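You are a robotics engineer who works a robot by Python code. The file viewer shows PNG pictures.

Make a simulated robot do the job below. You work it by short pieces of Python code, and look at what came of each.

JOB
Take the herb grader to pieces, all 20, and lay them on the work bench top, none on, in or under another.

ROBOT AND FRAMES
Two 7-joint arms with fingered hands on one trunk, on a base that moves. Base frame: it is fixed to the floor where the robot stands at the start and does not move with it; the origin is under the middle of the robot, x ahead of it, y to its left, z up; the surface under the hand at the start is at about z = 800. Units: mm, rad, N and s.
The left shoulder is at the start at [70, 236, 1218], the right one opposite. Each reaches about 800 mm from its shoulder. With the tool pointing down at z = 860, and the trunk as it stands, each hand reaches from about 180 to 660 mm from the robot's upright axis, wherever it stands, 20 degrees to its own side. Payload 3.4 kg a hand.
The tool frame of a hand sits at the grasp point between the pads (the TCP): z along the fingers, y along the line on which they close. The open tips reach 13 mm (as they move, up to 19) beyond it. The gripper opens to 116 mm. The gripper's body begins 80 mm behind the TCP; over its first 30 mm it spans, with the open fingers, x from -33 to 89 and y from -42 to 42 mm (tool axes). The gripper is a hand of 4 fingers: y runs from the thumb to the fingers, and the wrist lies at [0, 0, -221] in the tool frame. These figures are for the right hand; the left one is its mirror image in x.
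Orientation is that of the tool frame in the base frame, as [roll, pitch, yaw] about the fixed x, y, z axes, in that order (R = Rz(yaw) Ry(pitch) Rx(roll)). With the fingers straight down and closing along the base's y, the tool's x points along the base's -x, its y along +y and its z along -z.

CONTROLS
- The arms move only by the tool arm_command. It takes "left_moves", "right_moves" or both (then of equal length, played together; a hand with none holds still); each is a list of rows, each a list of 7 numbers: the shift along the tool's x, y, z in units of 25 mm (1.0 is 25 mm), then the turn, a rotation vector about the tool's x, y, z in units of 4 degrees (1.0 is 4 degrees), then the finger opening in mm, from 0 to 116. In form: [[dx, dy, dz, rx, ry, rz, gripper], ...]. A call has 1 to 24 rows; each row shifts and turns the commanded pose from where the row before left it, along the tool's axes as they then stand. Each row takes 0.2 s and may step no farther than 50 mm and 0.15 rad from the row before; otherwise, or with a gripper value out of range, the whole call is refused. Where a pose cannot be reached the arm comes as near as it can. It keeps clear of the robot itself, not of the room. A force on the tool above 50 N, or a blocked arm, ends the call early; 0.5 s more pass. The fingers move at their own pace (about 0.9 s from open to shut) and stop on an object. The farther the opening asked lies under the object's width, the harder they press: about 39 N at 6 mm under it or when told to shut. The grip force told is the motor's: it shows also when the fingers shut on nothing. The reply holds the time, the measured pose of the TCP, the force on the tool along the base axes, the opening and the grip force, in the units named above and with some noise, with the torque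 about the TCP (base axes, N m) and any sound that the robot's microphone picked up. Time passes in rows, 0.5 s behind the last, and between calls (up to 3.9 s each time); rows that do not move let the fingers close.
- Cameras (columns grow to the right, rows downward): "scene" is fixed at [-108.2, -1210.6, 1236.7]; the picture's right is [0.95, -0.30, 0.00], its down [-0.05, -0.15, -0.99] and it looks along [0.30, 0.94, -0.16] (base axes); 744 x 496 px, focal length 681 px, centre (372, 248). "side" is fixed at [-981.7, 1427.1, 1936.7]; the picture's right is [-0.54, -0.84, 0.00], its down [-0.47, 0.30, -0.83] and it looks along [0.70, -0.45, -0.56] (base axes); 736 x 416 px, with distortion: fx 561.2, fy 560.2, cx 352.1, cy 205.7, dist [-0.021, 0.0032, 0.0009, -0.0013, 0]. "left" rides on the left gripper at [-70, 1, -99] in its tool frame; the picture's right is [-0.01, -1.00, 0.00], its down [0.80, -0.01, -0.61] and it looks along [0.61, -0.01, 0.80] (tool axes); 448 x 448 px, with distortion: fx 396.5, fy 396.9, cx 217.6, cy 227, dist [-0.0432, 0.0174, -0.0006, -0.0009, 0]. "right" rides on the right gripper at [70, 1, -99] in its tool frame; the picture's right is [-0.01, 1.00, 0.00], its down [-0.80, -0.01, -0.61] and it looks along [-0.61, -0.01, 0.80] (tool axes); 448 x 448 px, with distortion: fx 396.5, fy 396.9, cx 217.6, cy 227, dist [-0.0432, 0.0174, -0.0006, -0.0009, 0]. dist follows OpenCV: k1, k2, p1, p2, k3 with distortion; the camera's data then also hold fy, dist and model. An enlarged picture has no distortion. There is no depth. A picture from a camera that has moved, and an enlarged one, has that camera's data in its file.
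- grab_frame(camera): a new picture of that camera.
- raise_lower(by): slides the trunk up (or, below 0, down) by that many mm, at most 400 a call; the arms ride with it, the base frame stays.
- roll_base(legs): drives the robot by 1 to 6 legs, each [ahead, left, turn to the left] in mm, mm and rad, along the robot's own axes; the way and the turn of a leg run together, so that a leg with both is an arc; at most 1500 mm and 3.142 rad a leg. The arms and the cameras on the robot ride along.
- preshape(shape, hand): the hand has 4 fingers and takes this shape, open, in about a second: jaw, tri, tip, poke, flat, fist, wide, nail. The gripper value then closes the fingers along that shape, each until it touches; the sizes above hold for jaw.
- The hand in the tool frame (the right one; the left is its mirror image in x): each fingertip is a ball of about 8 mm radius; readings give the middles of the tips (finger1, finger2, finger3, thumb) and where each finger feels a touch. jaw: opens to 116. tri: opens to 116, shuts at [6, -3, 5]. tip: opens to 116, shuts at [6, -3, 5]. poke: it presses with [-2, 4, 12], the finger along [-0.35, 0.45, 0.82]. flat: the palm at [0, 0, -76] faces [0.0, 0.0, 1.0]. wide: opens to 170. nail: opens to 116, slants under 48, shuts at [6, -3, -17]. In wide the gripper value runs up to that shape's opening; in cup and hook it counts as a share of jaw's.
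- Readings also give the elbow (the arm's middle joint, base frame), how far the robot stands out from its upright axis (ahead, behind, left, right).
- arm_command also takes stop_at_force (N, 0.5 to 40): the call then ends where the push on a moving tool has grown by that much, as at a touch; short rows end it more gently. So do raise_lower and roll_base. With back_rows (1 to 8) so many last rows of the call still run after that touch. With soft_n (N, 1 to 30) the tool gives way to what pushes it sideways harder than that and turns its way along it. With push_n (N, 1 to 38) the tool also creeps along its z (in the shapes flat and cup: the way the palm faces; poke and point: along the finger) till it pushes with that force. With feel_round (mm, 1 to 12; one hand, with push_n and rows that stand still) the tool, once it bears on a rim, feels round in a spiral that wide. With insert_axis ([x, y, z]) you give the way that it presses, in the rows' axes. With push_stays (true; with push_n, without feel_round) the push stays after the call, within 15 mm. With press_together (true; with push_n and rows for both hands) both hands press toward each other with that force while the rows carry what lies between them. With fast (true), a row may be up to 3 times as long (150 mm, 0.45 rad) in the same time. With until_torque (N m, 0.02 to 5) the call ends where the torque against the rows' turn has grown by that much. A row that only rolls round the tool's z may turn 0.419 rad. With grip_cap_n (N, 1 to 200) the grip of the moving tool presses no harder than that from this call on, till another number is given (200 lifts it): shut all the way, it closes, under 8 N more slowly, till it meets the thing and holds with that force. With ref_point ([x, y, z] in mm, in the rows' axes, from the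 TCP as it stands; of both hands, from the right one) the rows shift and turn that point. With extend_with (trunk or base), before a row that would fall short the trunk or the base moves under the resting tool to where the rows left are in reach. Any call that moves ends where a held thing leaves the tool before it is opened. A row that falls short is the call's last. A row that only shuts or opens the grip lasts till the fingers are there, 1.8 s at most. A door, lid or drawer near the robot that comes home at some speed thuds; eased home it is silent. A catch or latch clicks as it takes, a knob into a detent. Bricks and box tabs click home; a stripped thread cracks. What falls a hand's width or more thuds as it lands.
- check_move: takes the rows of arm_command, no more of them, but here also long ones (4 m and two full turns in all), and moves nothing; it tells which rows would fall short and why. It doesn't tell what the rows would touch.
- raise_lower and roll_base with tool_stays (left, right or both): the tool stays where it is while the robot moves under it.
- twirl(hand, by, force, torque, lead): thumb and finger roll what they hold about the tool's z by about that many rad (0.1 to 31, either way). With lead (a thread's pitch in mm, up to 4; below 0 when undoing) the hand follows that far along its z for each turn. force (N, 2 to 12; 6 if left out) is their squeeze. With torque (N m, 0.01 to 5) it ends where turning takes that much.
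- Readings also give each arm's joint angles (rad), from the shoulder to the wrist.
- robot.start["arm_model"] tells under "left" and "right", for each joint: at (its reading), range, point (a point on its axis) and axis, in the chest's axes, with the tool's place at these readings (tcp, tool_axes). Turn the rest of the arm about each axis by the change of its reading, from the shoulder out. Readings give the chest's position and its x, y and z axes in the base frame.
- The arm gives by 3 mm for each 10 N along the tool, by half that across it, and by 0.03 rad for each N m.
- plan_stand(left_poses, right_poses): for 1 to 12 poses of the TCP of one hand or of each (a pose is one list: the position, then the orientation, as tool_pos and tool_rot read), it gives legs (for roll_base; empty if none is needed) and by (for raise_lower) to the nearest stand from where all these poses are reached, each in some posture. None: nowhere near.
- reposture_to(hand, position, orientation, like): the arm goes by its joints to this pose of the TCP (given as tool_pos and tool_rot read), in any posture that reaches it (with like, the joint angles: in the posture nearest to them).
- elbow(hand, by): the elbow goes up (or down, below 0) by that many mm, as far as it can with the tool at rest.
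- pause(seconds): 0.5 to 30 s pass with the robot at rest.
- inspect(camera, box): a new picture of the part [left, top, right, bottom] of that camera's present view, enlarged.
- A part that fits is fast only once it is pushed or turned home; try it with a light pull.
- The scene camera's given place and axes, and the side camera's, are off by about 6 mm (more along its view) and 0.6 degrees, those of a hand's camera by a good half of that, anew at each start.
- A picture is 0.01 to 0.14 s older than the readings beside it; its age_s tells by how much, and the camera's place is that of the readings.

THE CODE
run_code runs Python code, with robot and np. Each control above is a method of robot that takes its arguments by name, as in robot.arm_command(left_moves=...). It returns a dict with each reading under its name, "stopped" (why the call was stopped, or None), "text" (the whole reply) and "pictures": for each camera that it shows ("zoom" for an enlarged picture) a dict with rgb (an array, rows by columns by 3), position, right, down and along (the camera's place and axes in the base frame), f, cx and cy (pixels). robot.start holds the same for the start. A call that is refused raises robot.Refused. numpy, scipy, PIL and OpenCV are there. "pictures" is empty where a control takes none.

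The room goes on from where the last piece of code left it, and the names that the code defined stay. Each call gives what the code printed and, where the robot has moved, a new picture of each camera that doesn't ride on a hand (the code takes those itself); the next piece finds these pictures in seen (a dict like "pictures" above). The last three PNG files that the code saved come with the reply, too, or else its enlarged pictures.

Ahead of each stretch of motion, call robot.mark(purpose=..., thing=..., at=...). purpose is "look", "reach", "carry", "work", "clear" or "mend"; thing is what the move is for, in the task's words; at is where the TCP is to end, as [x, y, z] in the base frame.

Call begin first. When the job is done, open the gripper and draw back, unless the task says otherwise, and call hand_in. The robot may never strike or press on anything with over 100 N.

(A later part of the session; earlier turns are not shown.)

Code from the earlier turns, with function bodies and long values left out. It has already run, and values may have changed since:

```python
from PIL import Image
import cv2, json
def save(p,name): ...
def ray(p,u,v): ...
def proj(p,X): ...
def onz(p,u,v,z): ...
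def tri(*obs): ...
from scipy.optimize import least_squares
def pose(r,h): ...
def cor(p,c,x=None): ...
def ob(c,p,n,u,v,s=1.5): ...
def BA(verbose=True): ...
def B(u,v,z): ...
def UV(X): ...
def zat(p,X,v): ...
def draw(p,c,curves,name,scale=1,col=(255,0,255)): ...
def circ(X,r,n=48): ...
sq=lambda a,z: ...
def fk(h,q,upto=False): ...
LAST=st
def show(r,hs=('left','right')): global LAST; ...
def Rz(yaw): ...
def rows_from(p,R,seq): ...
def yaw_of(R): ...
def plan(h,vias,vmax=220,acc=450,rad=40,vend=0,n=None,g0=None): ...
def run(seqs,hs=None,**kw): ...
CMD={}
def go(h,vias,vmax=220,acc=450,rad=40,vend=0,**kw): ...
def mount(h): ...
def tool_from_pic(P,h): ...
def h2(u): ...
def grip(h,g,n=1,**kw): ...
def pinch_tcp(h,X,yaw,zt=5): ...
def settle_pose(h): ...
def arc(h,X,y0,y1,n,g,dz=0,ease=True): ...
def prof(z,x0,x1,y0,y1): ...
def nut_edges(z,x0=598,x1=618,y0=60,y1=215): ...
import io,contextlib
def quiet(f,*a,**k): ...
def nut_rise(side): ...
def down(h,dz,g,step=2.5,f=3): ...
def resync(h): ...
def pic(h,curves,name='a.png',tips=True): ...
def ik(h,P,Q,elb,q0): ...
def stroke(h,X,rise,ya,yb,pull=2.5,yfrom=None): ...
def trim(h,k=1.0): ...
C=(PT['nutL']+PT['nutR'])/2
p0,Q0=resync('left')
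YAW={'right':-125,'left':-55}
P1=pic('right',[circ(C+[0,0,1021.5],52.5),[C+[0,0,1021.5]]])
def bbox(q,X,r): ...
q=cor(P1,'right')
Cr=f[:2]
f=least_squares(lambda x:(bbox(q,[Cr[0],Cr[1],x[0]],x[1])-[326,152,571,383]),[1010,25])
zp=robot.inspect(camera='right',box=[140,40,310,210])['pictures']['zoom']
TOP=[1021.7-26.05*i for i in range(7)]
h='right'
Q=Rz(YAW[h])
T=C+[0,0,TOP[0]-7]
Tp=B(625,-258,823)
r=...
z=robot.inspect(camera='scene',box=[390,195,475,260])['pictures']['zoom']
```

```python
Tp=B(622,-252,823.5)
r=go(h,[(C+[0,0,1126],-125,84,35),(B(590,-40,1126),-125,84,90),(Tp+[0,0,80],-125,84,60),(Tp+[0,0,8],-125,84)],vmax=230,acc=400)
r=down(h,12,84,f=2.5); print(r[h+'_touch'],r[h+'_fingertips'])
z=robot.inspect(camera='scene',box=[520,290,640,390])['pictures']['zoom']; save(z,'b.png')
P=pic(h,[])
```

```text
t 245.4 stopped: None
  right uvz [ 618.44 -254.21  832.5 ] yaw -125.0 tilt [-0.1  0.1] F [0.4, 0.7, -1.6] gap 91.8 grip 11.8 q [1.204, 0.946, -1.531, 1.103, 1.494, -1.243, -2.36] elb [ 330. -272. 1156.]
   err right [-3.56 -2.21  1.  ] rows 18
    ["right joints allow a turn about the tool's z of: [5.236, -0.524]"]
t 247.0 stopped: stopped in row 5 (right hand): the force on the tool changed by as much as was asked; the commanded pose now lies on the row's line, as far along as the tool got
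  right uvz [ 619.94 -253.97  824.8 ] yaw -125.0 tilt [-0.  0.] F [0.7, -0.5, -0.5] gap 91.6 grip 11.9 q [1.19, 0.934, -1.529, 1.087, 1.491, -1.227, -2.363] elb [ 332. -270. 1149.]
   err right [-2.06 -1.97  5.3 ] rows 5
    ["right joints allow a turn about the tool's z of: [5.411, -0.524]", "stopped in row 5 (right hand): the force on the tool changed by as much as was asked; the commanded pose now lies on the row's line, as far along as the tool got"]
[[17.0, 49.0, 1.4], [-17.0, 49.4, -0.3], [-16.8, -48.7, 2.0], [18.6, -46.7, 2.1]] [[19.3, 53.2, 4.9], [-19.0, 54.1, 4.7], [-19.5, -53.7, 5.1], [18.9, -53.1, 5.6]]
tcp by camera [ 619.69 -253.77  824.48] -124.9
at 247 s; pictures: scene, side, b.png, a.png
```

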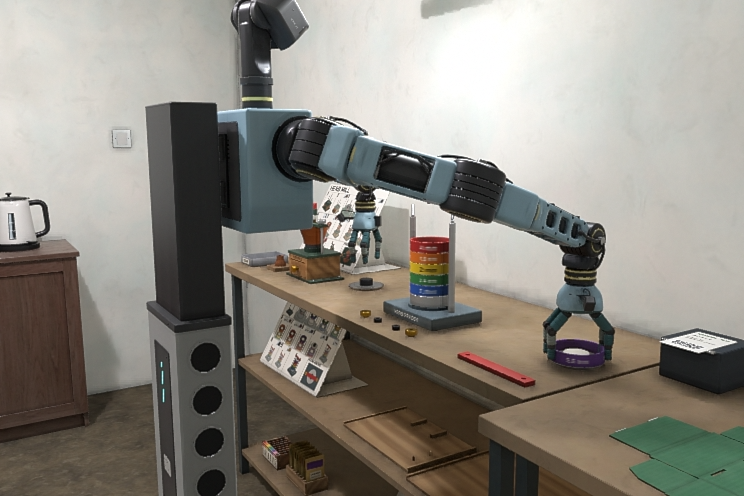

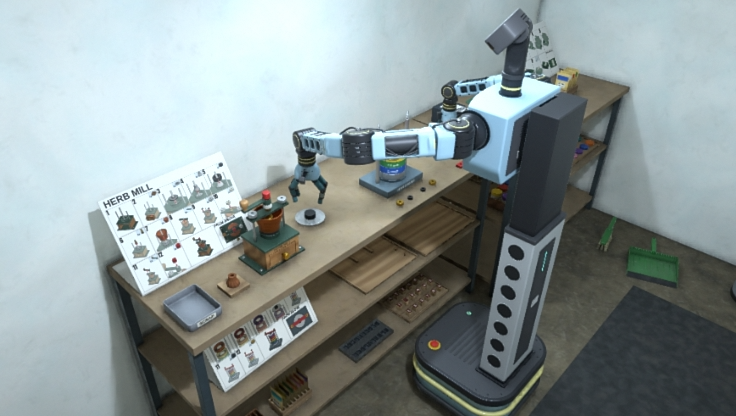

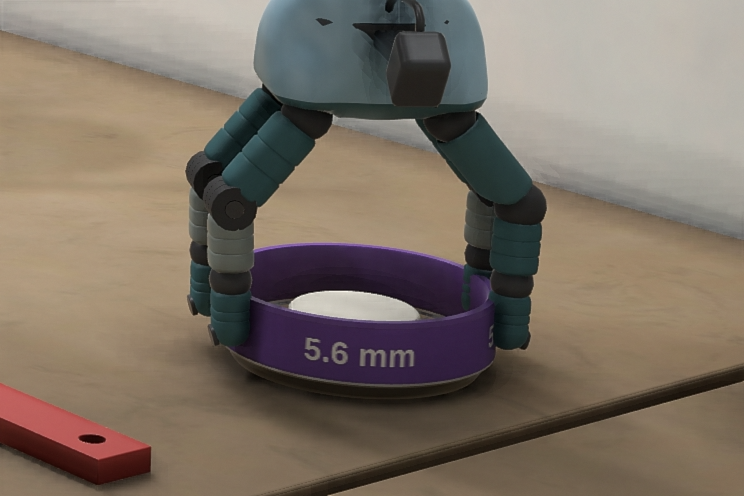

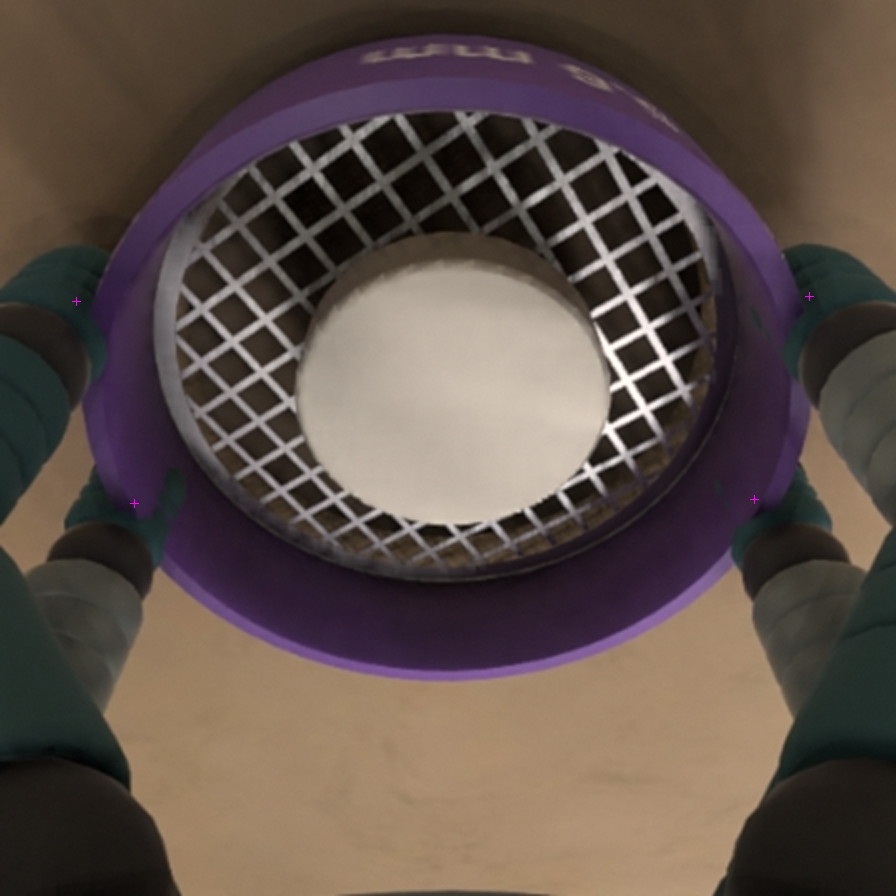

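```python
def toolcam(h,P):
    t,M=mount(h); q=dict(P); q['position']=t; q['right'],q['down'],q['along']=M.T; return cor(q,h)
qt=toolcam(h,P)
def tb(qt,x,y,z,r):
    uv=(proj(qt,circ([x,y,z],r,200))+.5)*2-.5; return np.r_[uv.min(0),uv.max(0)]
f=least_squares(lambda x:tb(qt,*x,52.5)-[83,77,811,681],[0,0,-7]); print('rim',f.x,f.fun); rim=f.x
f=least_squares(lambda x:(tb(qt,rim[0],rim[1],x[0],x[1])-[153,0,737,580])[[0,2,3]],[17,49]); print('floor',f.x,f.fun)
f=least_squares(lambda x:tb(qt,*x,25)-[297,260,610,525],[0,0,5]); print('puck',f.x,f.fun); pk=f.x
f=least_squares(lambda x:tb(qt,pk[0],pk[1],x[0],25)[1]-232,[15]); print('puck bottom',f.x)
p0,Q0=resync(h)
robot.mark(purpose='reach',thing='puck of the 5.6 mm sieve',at=list(p0-[0,0,3]))
r=run({h:[(p0,Q0,108),(p0+[0,0,10],Q0,108),(p0+[0,0,24],Q0,108),(p0+[0,0,32],Q0,104),(p0+[0,0,35],Q0,80),(p0+[0,0,35],Q0,55),(p0+[0,0,33],Q0,44),(p0+[0,0,30],Q0,44)]})
print(r[h+'_fingertips'])
P=pic(h,[])
z=robot.inspect(camera='scene',box=[520,290,640,390])['pictures']['zoom']; save(z,'b.png')
```

```text
rim [-1.58  0.73 -6.15] [-1.1   1.06  1.11 -1.83]
floor [15.95 48.81] [ 0.34  0.35 -0.02]
puck [-0.71  1.92  6.19] [-0.79  0.84  0.79 -1.07]
puck bottom [16.78]
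t 250.9 stopped: None
  right uvz [ 618.9  -254.43  855.1 ] yaw -125.0 tilt [-0.1  0.1] F [-0.4, -0.5, 0.2] gap 44.9 grip 0.0 q [1.23, 0.977, -1.504, 1.155, 1.484, -1.295, -2.342] elb [ 323. -283. 1161.]
   err right [-0.87 -0.59  0.51] rows 8
    ["right joints allow a turn about the tool's z of: [5.236, -0.524]"]
[[19.0, 30.1, 3.9], [-19.6, 28.5, 3.6], [-18.4, -30.5, 4.6], [18.9, -29.4, 4.0]]
tcp by camera [ 619.06 -254.4   854.22] -124.9
at 251 s; pictures: scene, side, a.png, b.png
```

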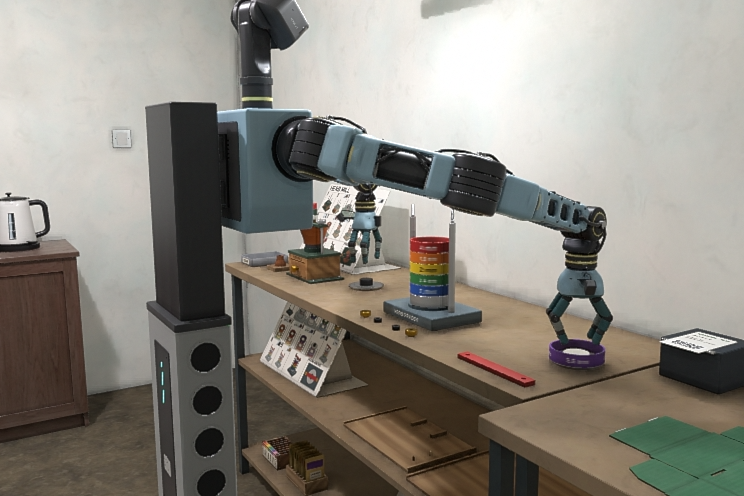

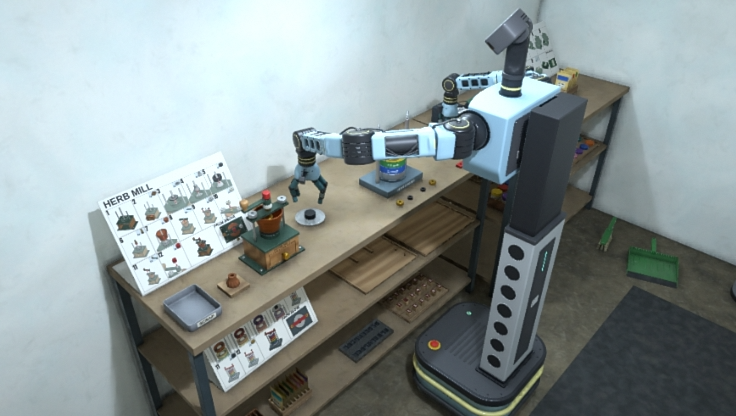

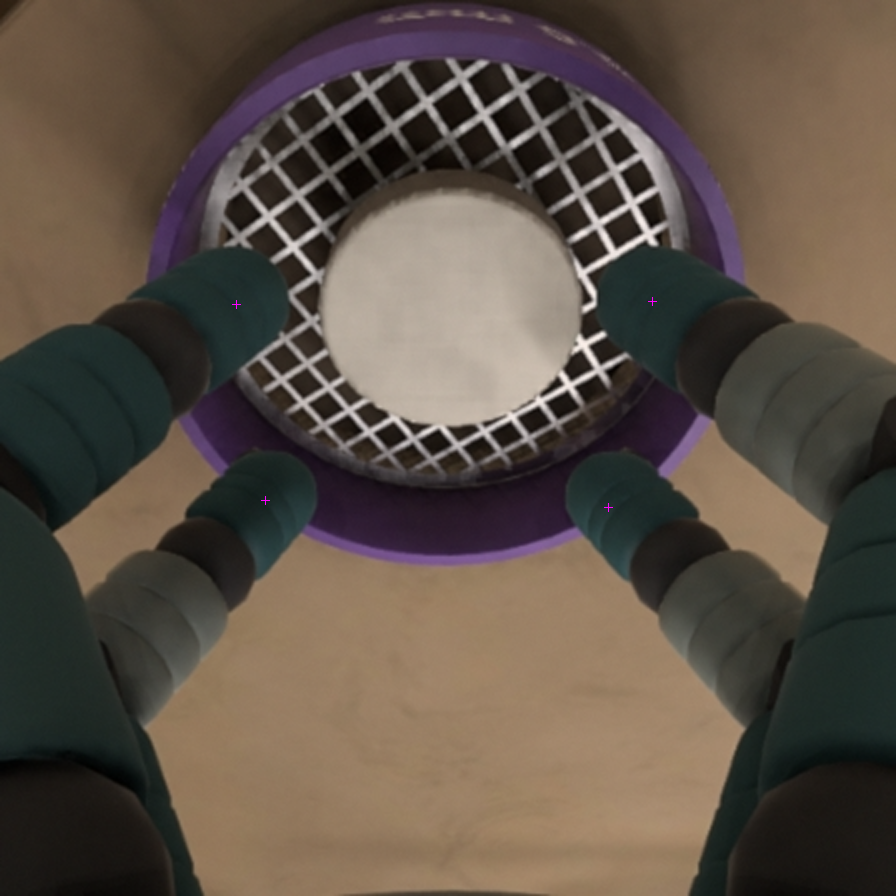

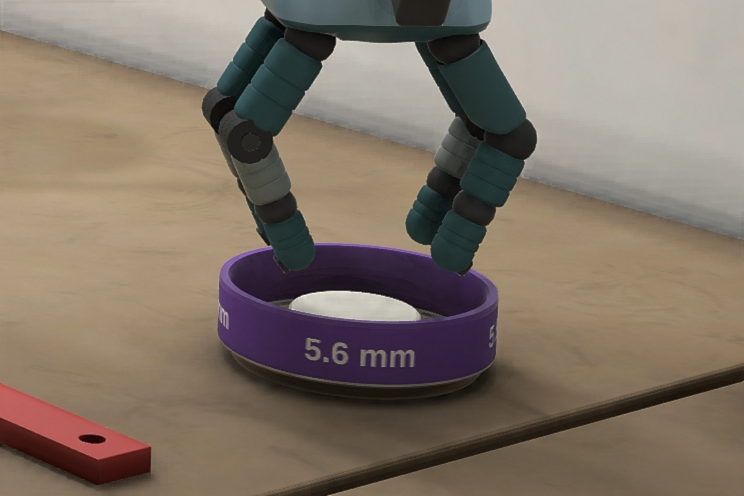

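```python
def find_puck(h,P,zt,name='c.png'):
    """puck top centre in the tool frame; zt = its tool z. Edge search along rays round the expected place."""
    qt=toolcam(h,P); im=cv2.GaussianBlur(P['rgb'].astype(np.float32).mean(2),(0,0),0.6)
    from scipy.ndimage import map_coordinates
    th=np.linspace(0,2*np.pi,120,endpoint=False); best=None
    def samp(x,y,r):
        uv=proj(qt,np.stack([x+r*np.cos(th),y+r*np.sin(th),0*th+zt],1)); return map_coordinates(im,[uv[:,1],uv[:,0]],order=1,mode='nearest')
    def sc(x,y): return np.mean(np.clip(samp(x,y,23.8)-samp(x,y,25.8),-40,40))
    g=np.arange(-14,14.1,1.); S=np.array([[sc(x,y) for y in g] for x in g]); i,j=np.unravel_index(S.argmax(),S.shape)
    g2=np.arange(-1,1.01,.2); S2=np.array([[sc(g[i]+x,g[j]+y) for y in g2] for x in g2]); a,b=np.unravel_index(S2.argmax(),S2.shape)
    x,y=g[i]+g2[a],g[j]+g2[b]
    o=cv2.resize(P['rgb'],None,fx=2,fy=2,interpolation=cv2.INTER_CUBIC).copy()
    for cu,col in ((circ([x,y,zt],25),(255,0,255)),(circ([0,0,zt-12.3],52.5),(0,255,255))):
        cv2.polylines(o,[np.round(((proj(qt,cu)+.5)*2-.5)*16).astype(np.int32)],False,col,1,cv2.LINE_AA,4)
    Image.fromarray(o).save(name)
    return np.array([x,y,0.]),S2.max()
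d,sc_=find_puck(h,P,854.5-818.4); print(d,sc_)
qt=toolcam(h,P)
f=least_squares(lambda x:tb(qt,*x,25)-[320,190,582,426],[0,0,35]); print('puck',f.x,f.fun)
f=least_squares(lambda x:tb(qt,*x,52.5)-[147,31,745,566],[0,0,24]); print('rim',f.x,f.fun)
```

```text
[0.2 2.  0. ] 29.782759
puck [-1.32  2.03 37.24] [ 0. -0. -0.  0.]
rim [-1.87  0.93 24.13] [-0.49  0.45  0.49 -0.7 ]
at 251 s; pictures: c.png
```

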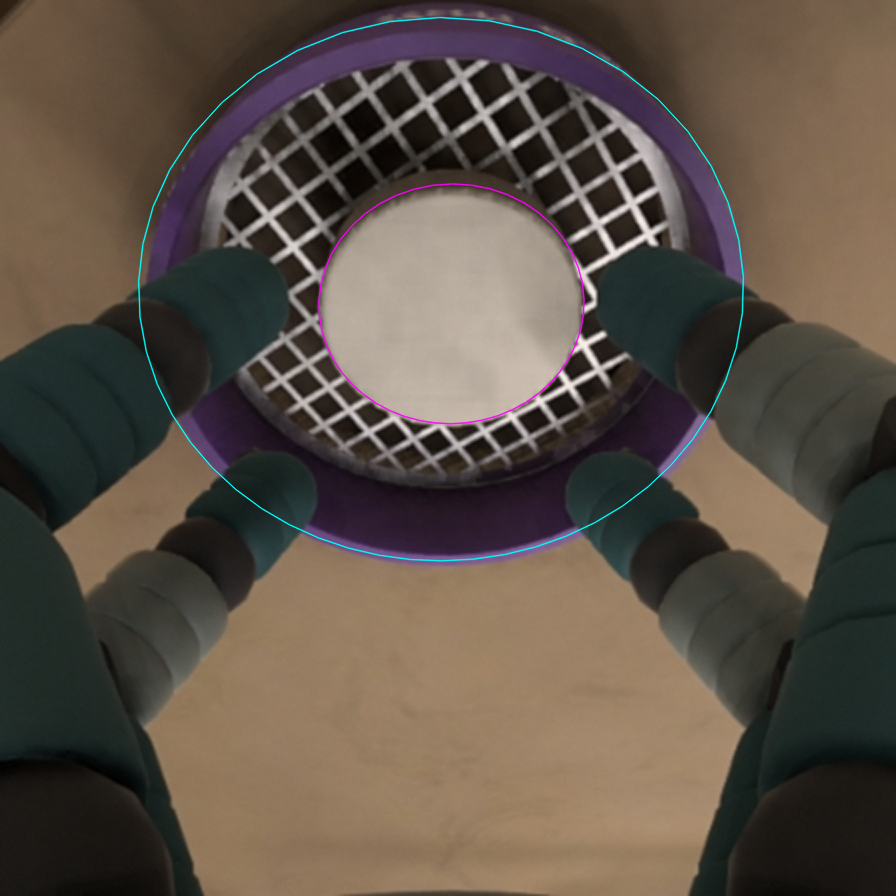

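```python
p0,Q0=CMD[h]; p1=p0+Q0@np.array([0,1.4,0])
s=[(p1-[0,0,d],Q0,44) for d in (5,10,15,20,24,27,29.5,32,34.5)]
r=run({h:s},stop_at_force=3); print(r[h+'_touch'] if h+'_touch' in r else None,r[h+'_fingertips'])
P=pic(h,[])
z=robot.inspect(camera='scene',box=[520,290,640,390])['pictures']['zoom']; save(z,'b.png')
```

```text
t 253.5 stopped: stopped in row 9 (right hand): the force on the tool changed by as much as was asked; the commanded pose now lies on the row's line, as far along as the tool got
  right uvz [ 618.46 -252.46  821.5 ] yaw -125.0 tilt [-0.1  0.1] F [-0.4, 1.4, 0.7] gap 44.3 grip 0.0 q [1.171, 0.929, -1.503, 1.084, 1.477, -1.232, -2.365] elb [ 331. -273. 1149.]
   err right [-0.16  0.57  1.42] rows 9
    ["right joints allow a turn about the tool's z of: [5.411, -0.524]", "stopped in row 9 (right hand): the force on the tool changed by as much as was asked; the commanded pose now lies on the row's line, as far along as the tool got"]
[[20.9, 45.4, -8.9], None, [-21.1, -44.8, -9.2], None] [[19.5, 28.2, 4.8], [-19.6, 28.5, 3.6], [-19.0, -29.1, 3.9], [18.9, -29.4, 4.0]]
tcp by camera [ 619.31 -252.13  823.11] -124.9
at 254 s; pictures: scene, side, a.png, b.png
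```

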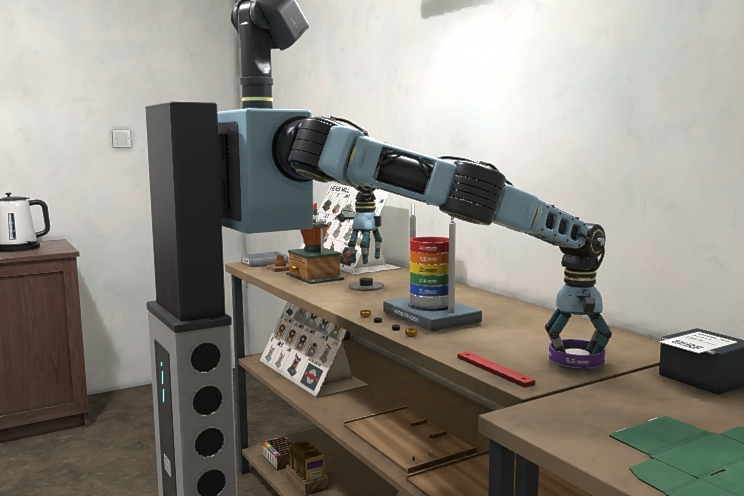

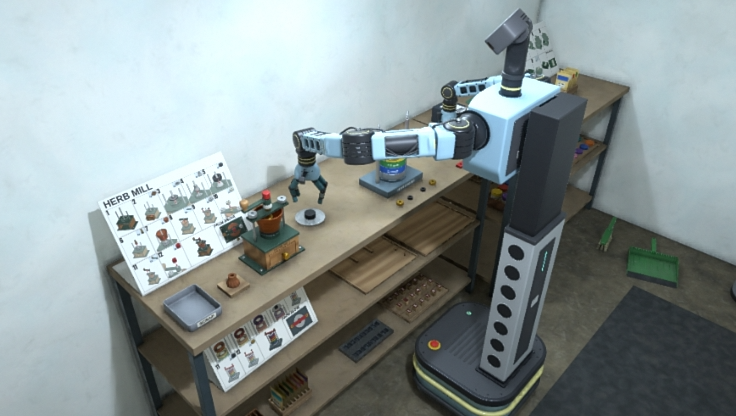

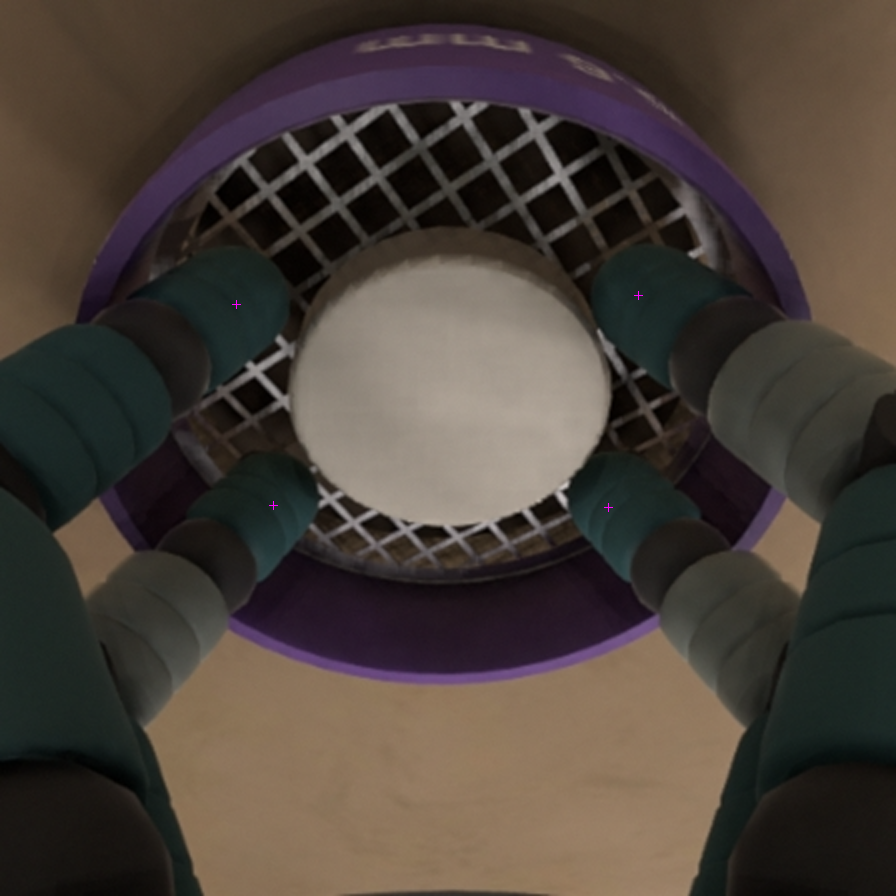

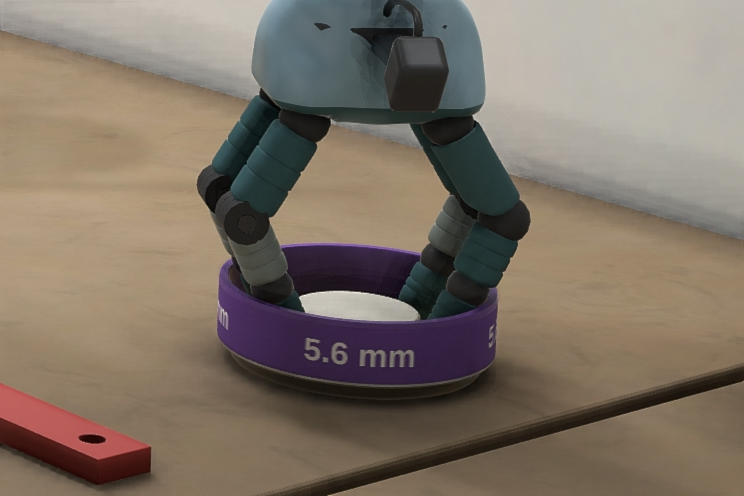

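```python
p0,Q0=resync(h); p1=p0-[0,0,1.2]
r=run({h:[(p1,Q0,38),(p1,Q0,20),(p1,Q0,20)]},grip_cap_n=10); print(r.get(h+'_touch'),r[h+'_fingertips'])
Tq=B(525,-262,813)
if sum(t is not None for t in r.get(h+'_touch',[]))>=3:
    robot.mark(purpose='carry',thing='puck of the 5.6 mm sieve',at=list(Tq))
    r=run({h:[(p1+[0,0,d],Q0,20) for d in (5,13,22,31,38)]}); print(r.get(h+'_touch'),r[h+'_fingertips'])
P=pic(h,[])
z=robot.inspect(camera='scene',box=[520,290,640,390])['pictures']['zoom']; save(z,'b.png')
```

```text
t 254.6 stopped: None
  right uvz [ 619.14 -253.46  821.9 ] yaw -125.0 tilt [-0.1  0.1] F [0.3, 0.2, 2.1] gap 33.0 grip 9.8 q [1.169, 0.927, -1.503, 1.079, 1.478, -1.23, -2.367] elb [ 332. -273. 1149.]
   err right [ 0.11 -1.22  0.53] rows 3
    ["right joints allow a turn about the tool's z of: [5.411, -0.524]"]
[[16.5, 20.3, 4.6], [-16.2, 15.8, 4.3], [-14.2, -21.2, 3.8], [17.0, -19.6, 3.9]] [[19.3, 23.8, 4.4], [-18.8, 18.1, 2.7], [-19.2, -24.2, 4.4], [18.1, -21.7, 3.1]]
t 256.0 stopped: None
  right uvz [ 617.44 -251.59  858.4 ] yaw -125.0 tilt [0.  0.1] F [0.4, -0.7, 0.2] gap 33.3 grip 10.2 q [1.22, 0.986, -1.478, 1.171, 1.47, -1.307, -2.335] elb [ 322. -283. 1162.]
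   err right [-1.59  0.65 -0.97] rows 5
    ["right joints allow a turn about the tool's z of: [5.236, -0.524]"]
[[16.0, 18.7, 3.8], [-16.8, 15.8, 3.6], [-13.4, -19.8, 3.4], [17.1, -19.9, 3.3]] [[19.3, 23.8, 4.4], [-18.8, 18.1, 2.7], [-19.2, -24.2, 4.4], [18.1, -21.7, 3.1]]
tcp by camera [ 618.51 -252.91  858.79] -125.0
at 256 s; pictures: scene, side, a.png, b.png
```

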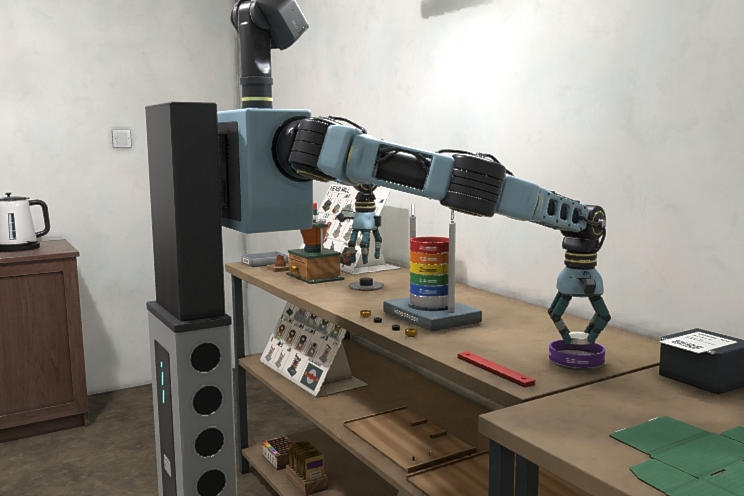

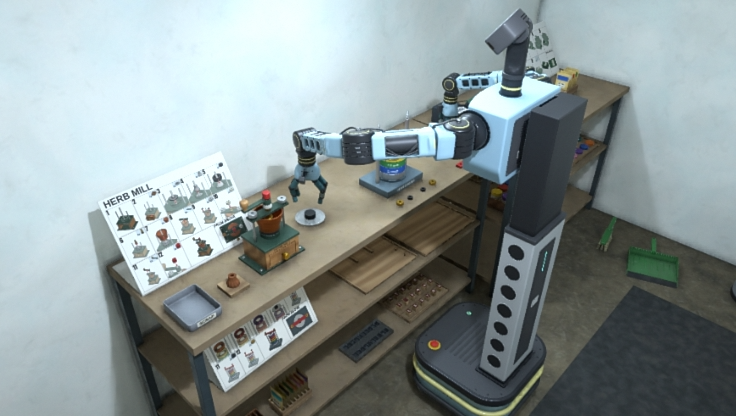

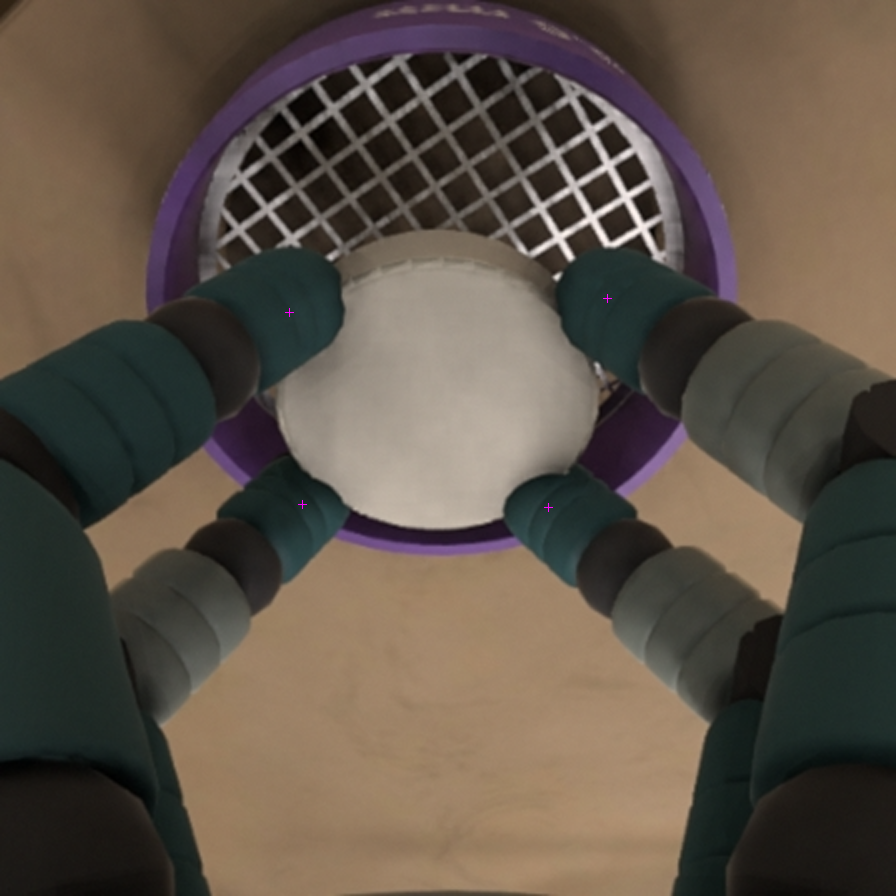

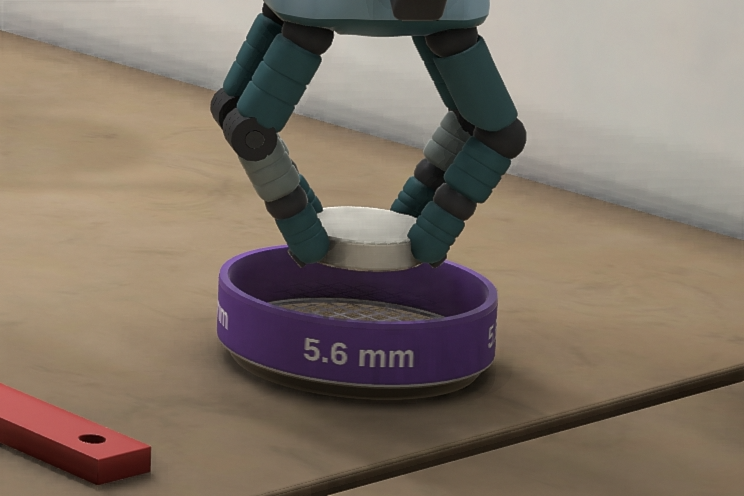

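```python
def brief(r,h,tag=''):
    p,R=pose(r,h); t=r.get(h+'_touch')
    print(tag,'t',r['clock'],'stop:',(r['stopped'] or '')[:70],'uvz',UV(p),'F',r[h+'_wrist_force'],'gap',r[h+'_finger_gap'],'grip',r[h+'_grip_force'],'touches',0 if not t else sum(a is not None for a in t),'elb',UV(r[h+'_elbow']).round(),'q7',r[h+'_joint angles'][6])
def ntouch(h): return sum(a is not None for a in (LAST.get(h+'_touch') or []))
def lay_puck(h,uv,yaw,name,g=20):
    Tq=B(*uv,813.5); p0,Q0=CMD[h]
    robot.mark(purpose='carry',thing=name,at=list(Tq))
    r=quiet(go,h,[(Tq+[0,0,p0[2]-813.5+4],yaw,g,28),(Tq+[0,0,6],yaw,g)],vmax=160,acc=350); brief(r,h,'over')
    if r['stopped'] or ntouch(h)<2: return False
    r=quiet(down,h,9,g,f=2.5); brief(r,h,'down')
    p0,Q0=resync(h)
    robot.mark(purpose='clear',thing=name,at=list(p0+[0,0,70]))
    r=quiet(run,{h:[(p0,Q0,46),(p0+[0,0,10],Q0,46),(p0+[0,0,35],Q0,46),(p0+[0,0,60],Q0,60),(p0+[0,0,70],Q0,76)]}); brief(r,h,'clear')
    return True
lay_puck('right',(515,-262),-155,'puck of the 5.6 mm sieve')
h='left'
robot.mark(purpose='reach',thing='4 mm sieve',at=list(C+[0,0,TOP[1]-7]))
trim(h)
r=go(h,[(B(595,400,1114),-55,105,110),(C+[0,0,1114],-55,116,35),(C+[0,0,TOP[1]+35],-55,116)],vmax=230)
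P=pic(h,[circ(C+[0,0,TOP[1]],52.5),circ(C+[0,0,TOP[1]-12.3],25)])
```

```text
over t 258.2 stop:  uvz [ 514.68 -262.22  819.3 ] F [-0.2, -0.1, -0.5] gap 33.3 grip 9.9 touches 4 elb [ 244. -324. 1170.] q7 -1.656
Traceback (most recent call last):
  File "code52", line 16, in <module>
    lay_puck('right',(515,-262),-155,'puck of the 5.6 mm sieve')
    ~~~~~~~~^^^^^^^^^^^^^^^^^^^^^^^^^^^^^^^^^^^^^^^^^^^^^^^^^^^^
  File "code52", line 11, in lay_puck
    r=quiet(down,h,9,g,f=2.5); brief(r,h,'down')
TypeError: quiet() got multiple values for argument 'f'
at 258 s; pictures: scene, side
```

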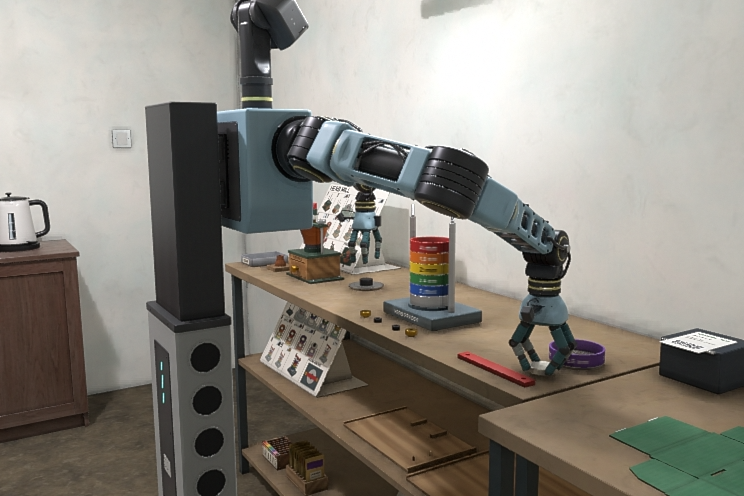

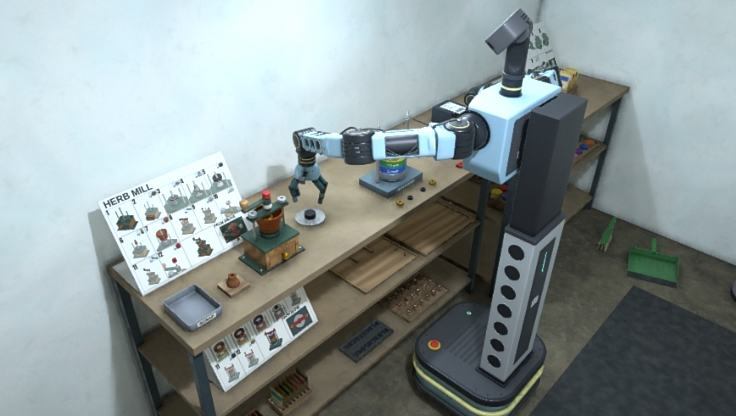

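```python
def quiet(fn_,*a,**k):
    with contextlib.redirect_stdout(io.StringIO()): return fn_(*a,**k)
h='right'
r=quiet(down,h,9,20,f=2.5); brief(r,h,'down')
p0,Q0=resync(h)
robot.mark(purpose='clear',thing='puck of the 5.6 mm sieve',at=list(p0+[0,0,70]))
r=quiet(run,{h:[(p0,Q0,46),(p0+[0,0,10],Q0,46),(p0+[0,0,35],Q0,46),(p0+[0,0,60],Q0,60),(p0+[0,0,70],Q0,76)]}); brief(r,h,'clear')
h='left'
robot.mark(purpose='reach',thing='4 mm sieve',at=list(C+[0,0,TOP[1]-7]))
trim(h)
r=go(h,[(B(595,400,1114),-55,105,110),(C+[0,0,1114],-55,116,35),(C+[0,0,TOP[1]+35],-55,116)],vmax=230)
P=pic(h,[circ(C+[0,0,TOP[1]],52.5),circ(C+[0,0,TOP[1]-12.3],25)])
```

```text
down t 259.7 stop: stopped in row 4 (right hand): the force on the tool changed by as muc uvz [ 514.49 -262.17  813.5 ] F [-0.9, 0.0, 0.4] gap 33.3 grip 10.1 touches 4 elb [ 244. -328. 1170.] q7 -1.655
clear t 261.8 stop:  uvz [ 514.51 -262.07  883.1 ] F [-0.1, 0.1, 0.5] gap 74.5 grip 0.0 touches 0 elb [ 229. -336. 1190.] q7 -1.644
t 266.4 stopped: None
  left uvz [ 576.79  168.16 1029.6 ] yaw -54.9 tilt [-0.3 -0.1] F [-0.3, -0.4, 0.6] gap 114.9 grip 0.0 q [1.794, 0.215, -1.761, 1.384, -1.328, 1.473, 1.745] elb [ 421.  429. 1276.]
   err left [ 0.38 -1.   -1.05] rows 16
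    ["left joints allow a turn about the tool's z of: [4.712, -1.222]"]
tcp by camera [ 579.25  167.5  1030.81] -54.9
at 266 s; pictures: scene, side, a.png
```

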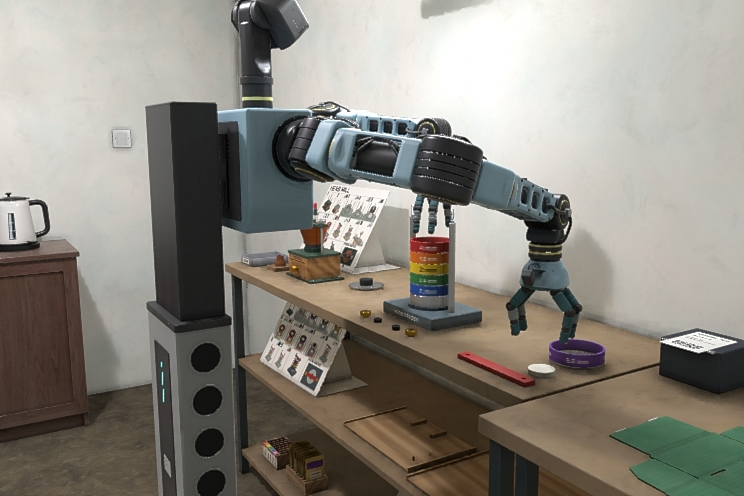

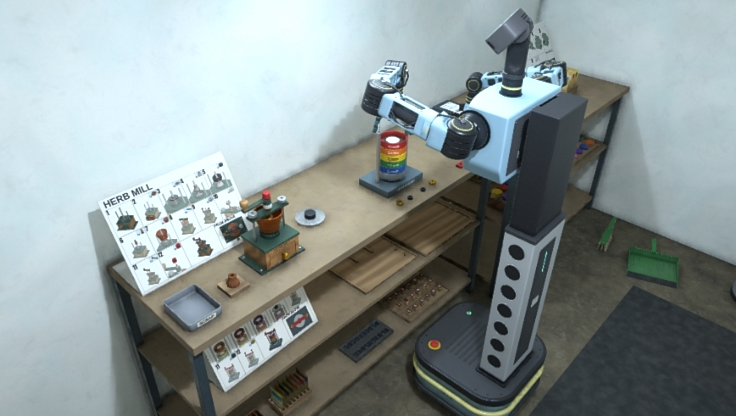

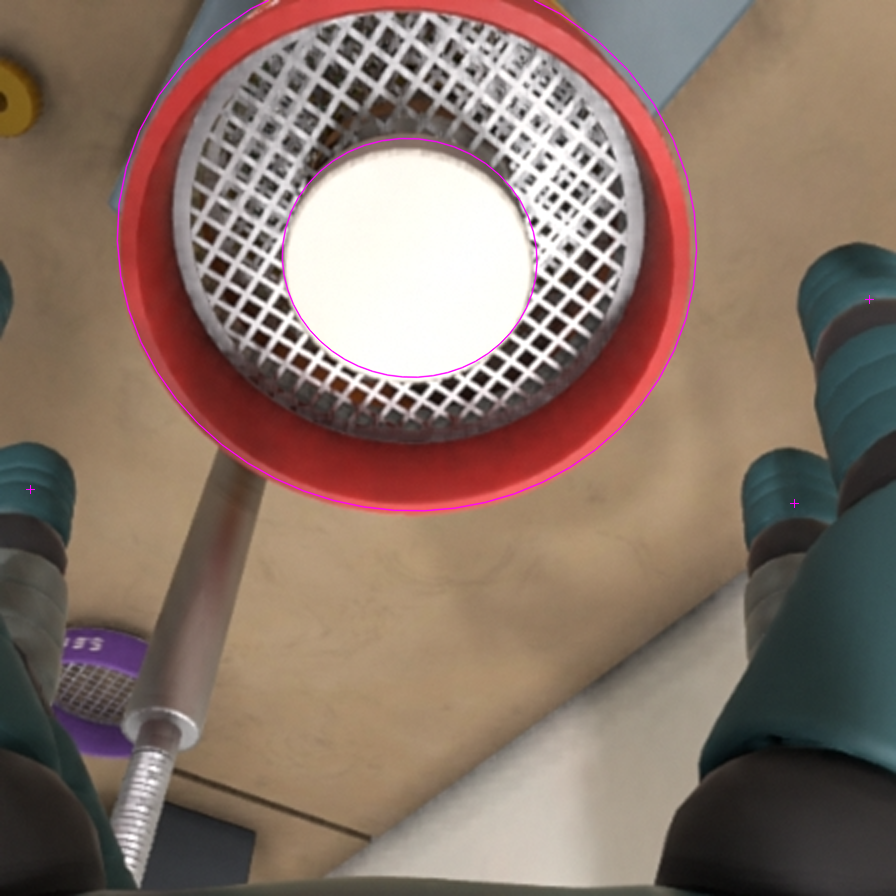

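```python
NAMES=['5.6 mm sieve','4 mm sieve','2.8 mm sieve','2 mm sieve','1.4 mm sieve','1 mm sieve','pan']
def grasp_ring(h,i,dest,yaw=None,lift=(4,10,17,24),dzt=7,k=0.8):
    Q=Rz(YAW[h] if yaw is None else yaw); T=C+[0,0,TOP[i]-dzt]
    trim(h,k); z0=CMD[h][0][2]-T[2]
    ds=[z0*f for f in ((.75,.42,.14) if z0>30 else (.6,.2))]
    r=quiet(run,{h:[(T+[0,0,d],Q,116) for d in ds]+[(T,Q,116),(T,Q,116),(T,Q,84),(T,Q,84)]},grip_cap_n=12); brief(r,h,'grip'); print('   tips',r[h+'_fingertips'])
    if r['stopped'] or ntouch(h)<4: return False
    robot.mark(purpose='carry',thing=NAMES[i],at=list(B(*dest,824)))
    r=quiet(run,{h:[(T+[0,0,d],Q,84) for d in lift]},stop_at_force=10); brief(r,h,'lift')
    return (not r['stopped']) and ntouch(h)==4 and r[h+'_wrist_force'][2]>-3.5
def set_ring(h,vias,dest,yaw):
    Tp=B(*dest,824)
    r=quiet(go,h,vias+[(Tp+[0,0,7],yaw,84)],vmax=220,acc=380); brief(r,h,'over')
    if r['stopped'] or ntouch(h)<3: return False
    r=quiet(down,h,12,84,f=2.5); brief(r,h,'down'); return True
def over_puck(h,i):
    p0,Q0=resync(h)
    robot.mark(purpose='reach',thing='puck of the '+NAMES[i],at=list(p0-[0,0,3]))
    r=quiet(run,{h:[(p0,Q0,108),(p0+[0,0,10],Q0,108),(p0+[0,0,24],Q0,108),(p0+[0,0,32],Q0,104),(p0+[0,0,35],Q0,80),(p0+[0,0,35],Q0,55),(p0+[0,0,33],Q0,42),(p0+[0,0,30],Q0,42)]}); brief(r,h,'over puck')
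    P=robot.grab_frame(camera=h)['pictures'][h]; p,R=tool_from_pic(P,h)
    d,s_=find_puck(h,P,(p[2]+pose(r,h)[0][2])/2-818.4,'a.png'); print('puck offset',d,'score',s_,'z',p[2]); return d,P
ok=grasp_ring(h,1,(620,362))
z=robot.inspect(camera='side',box=[350,100,440,190])['pictures']['zoom']; save(z,'b.png')
if ok: ok=set_ring(h,[(C+[0,0,1126],-55,84,35),(B(615,355,1126),-55,84,60),(B(620,362,900),-55,84,40)],(620,362),-55)
if ok: d,P=over_puck(h,1)
```

```text
grip t 268.8 stop:  uvz [575.21 168.86 987.7 ] F [0.3, -0.4, 0.1] gap 91.8 grip 12.2 touches 4 elb [ 422.  435. 1256.] q7 1.761
   tips [[-19.1, 52.4, 5.0], [19.2, 54.9, 5.1], [19.1, -53.2, 4.6], [-18.7, -52.0, 5.2]]
lift t 270.5 stop:  uvz [ 575.08  171.26 1012.5 ] F [0.0, 0.5, -0.9] gap 91.8 grip 12.2 touches 4 elb [ 423.  432. 1267.] q7 1.759
over t 274.3 stop:  uvz [616.61 363.62 830.4 ] F [0.0, 0.0, -1.2] gap 91.4 grip 12.2 touches 4 elb [ 391.  531. 1177.] q7 1.353
down t 275.8 stop: stopped in row 5 (left hand): the force on the tool changed by as much uvz [618.47 364.09 825.2 ] F [0.5, -0.7, -0.8] gap 91.4 grip 12.2 touches 4 elb [ 393.  527. 1177.] q7 1.347
over puck t 279.6 stop:  uvz [617.84 364.04 854.4 ] F [-0.6, 0.8, 1.1] gap 42.4 grip 0.0 touches 0 elb [ 391.  537. 1191.] q7 1.368
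puck offset [0.  1.4 0. ] score 26.442528 z 855.6188598601384
at 280 s; pictures: scene, side, b.png, a.png
```

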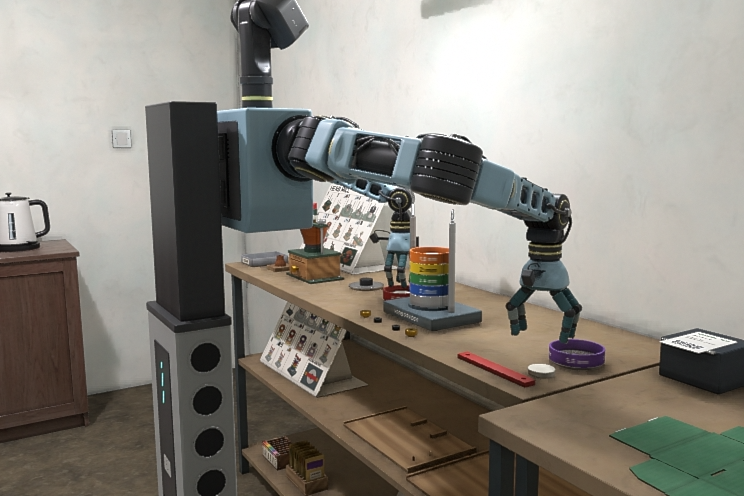

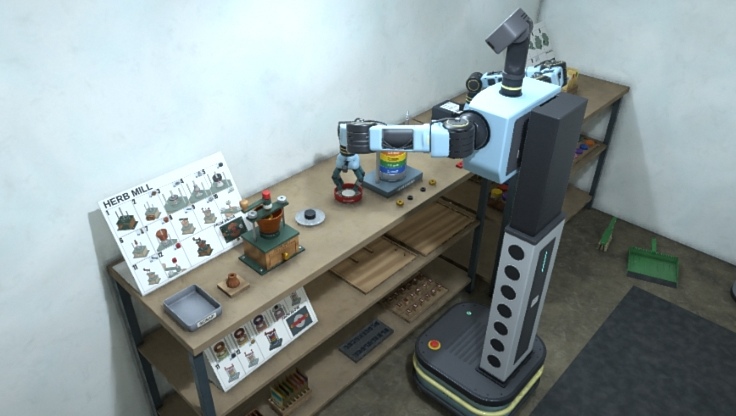

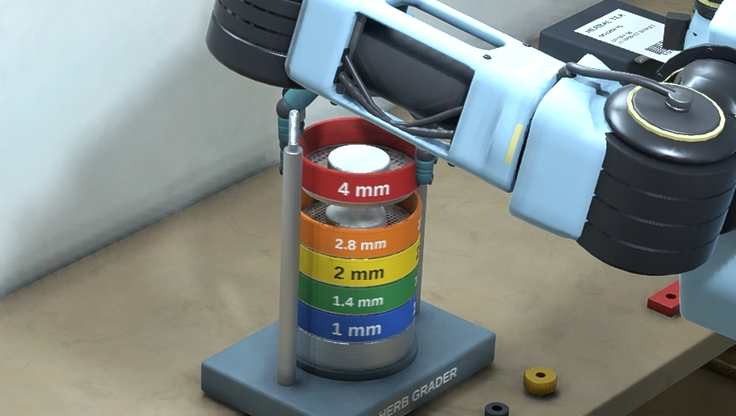

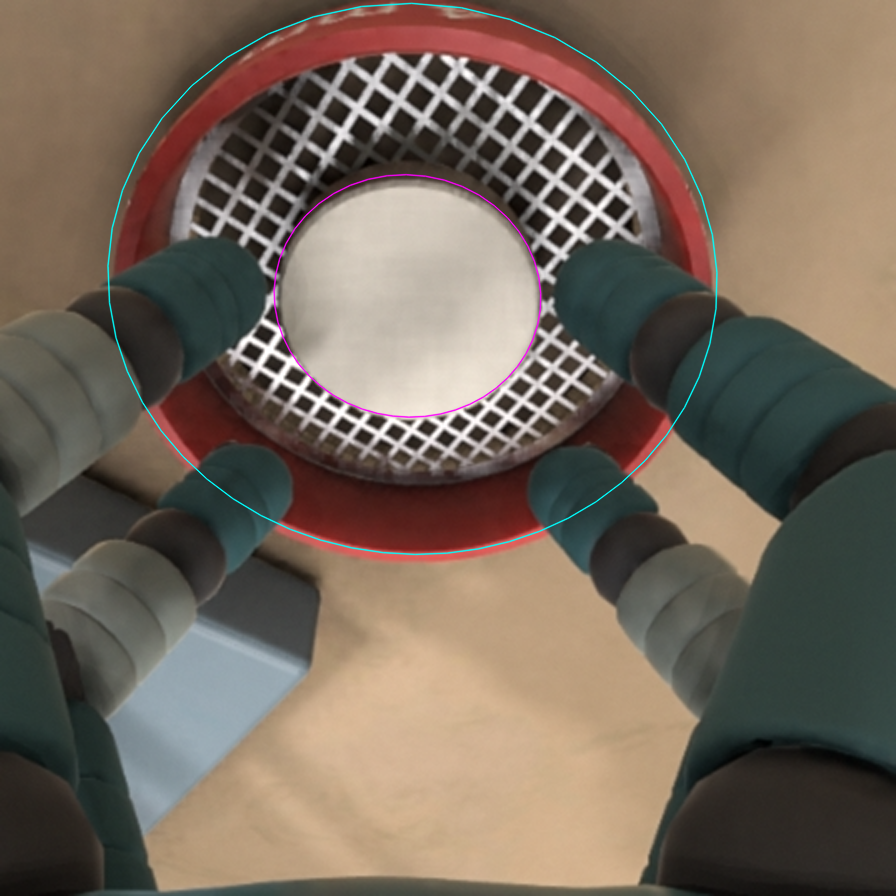

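```python
def take_puck(h,i,d,dest):
    p0,Q0=CMD[h]; p1=p0+Q0@(0.75*d)
    r=quiet(run,{h:[(p1-[0,0,a],Q0,42) for a in (5,10,15,20,24,27,29.5,32,34.5)]},stop_at_force=3); brief(r,h,'in'); print('   touch',r.get(h+'_touch'))
    p0,Q0=resync(h)
    if p0[2]>824.5: print('stopped high',p0[2]); return False
    p1=p0.copy(); p1[2]=min(p0[2],max(821.3,p0[2]-1.5))
    r=quiet(run,{h:[(p1,Q0,37),(p1,Q0,20),(p1,Q0,20)]},grip_cap_n=10); brief(r,h,'grip'); print('   touch',r.get(h+'_touch'))
    if ntouch(h)<3: return False
    robot.mark(purpose='carry',thing='puck of the '+NAMES[i],at=list(B(*dest,813.5)))
    r=quiet(run,{h:[(p1+[0,0,a],Q0,20) for a in (5,13,22,31,38)]}); brief(r,h,'lift')
    Pp=robot.grab_frame(camera=h)['pictures'][h]; save(Pp,'b.png')
    t=r.get(h+'_touch') or []
    return (not r['stopped']) and sum(a is not None and 19<np.hypot(a[0],a[1])<31 for a in t)>=3
ok=take_puck(h,1,d,(620,459))
if ok: ok=lay_puck(h,(620,459),-90,'puck of the 4 mm sieve')
z=robot.inspect(camera='side',box=[280,150,400,230])['pictures']['zoom']; save(z,'c.png')
```

```text
in t 282.2 stop: stopped in row 9 (left hand): the force on the tool changed by as much uvz [617.63 362.34 823.  ] F [0.2, -0.7, -0.2] gap 42.0 grip 0.1 touches 1 elb [ 392.  528. 1173.] q7 1.353
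   touch [[-20.2, 43.5, -9.0], None, None, None]
grip t 283.5 stop:  uvz [615.93 362.14 821.  ] F [0.5, 0.5, 1.6] gap 32.3 grip 9.7 touches 4 elb [ 393.  528. 1173.] q7 1.354
   touch [[-15.7, 19.3, 5.6], [17.5, 16.5, 2.8], [15.1, -20.5, 4.7], [-17.1, -19.7, 3.1]]
lift t 285.2 stop:  uvz [616.56 361.78 860.9 ] F [-0.3, 0.0, 0.1] gap 32.3 grip 10.0 touches 4 elb [ 390.  537. 1193.] q7 1.375
over t 288.1 stop:  uvz [618.93 458.34 817.9 ] F [-0.4, 0.0, 0.0] gap 32.7 grip 10.4 touches 4 elb [ 366.  572. 1172.] q7 0.522
down t 289.6 stop: stopped in row 4 (left hand): the force on the tool changed by as much uvz [618.68 459.43 814.  ] F [0.0, -0.1, 0.0] gap 32.7 grip 9.9 touches 4 elb [ 363.  570. 1169.] q7 0.518
clear t 291.7 stop:  uvz [618.64 459.65 882.7 ] F [0.3, 0.8, 0.1] gap 74.6 grip 0.0 touches 0 elb [ 357.  587. 1201.] q7 0.555
at 292 s; pictures: scene, side, b.png, c.png
```

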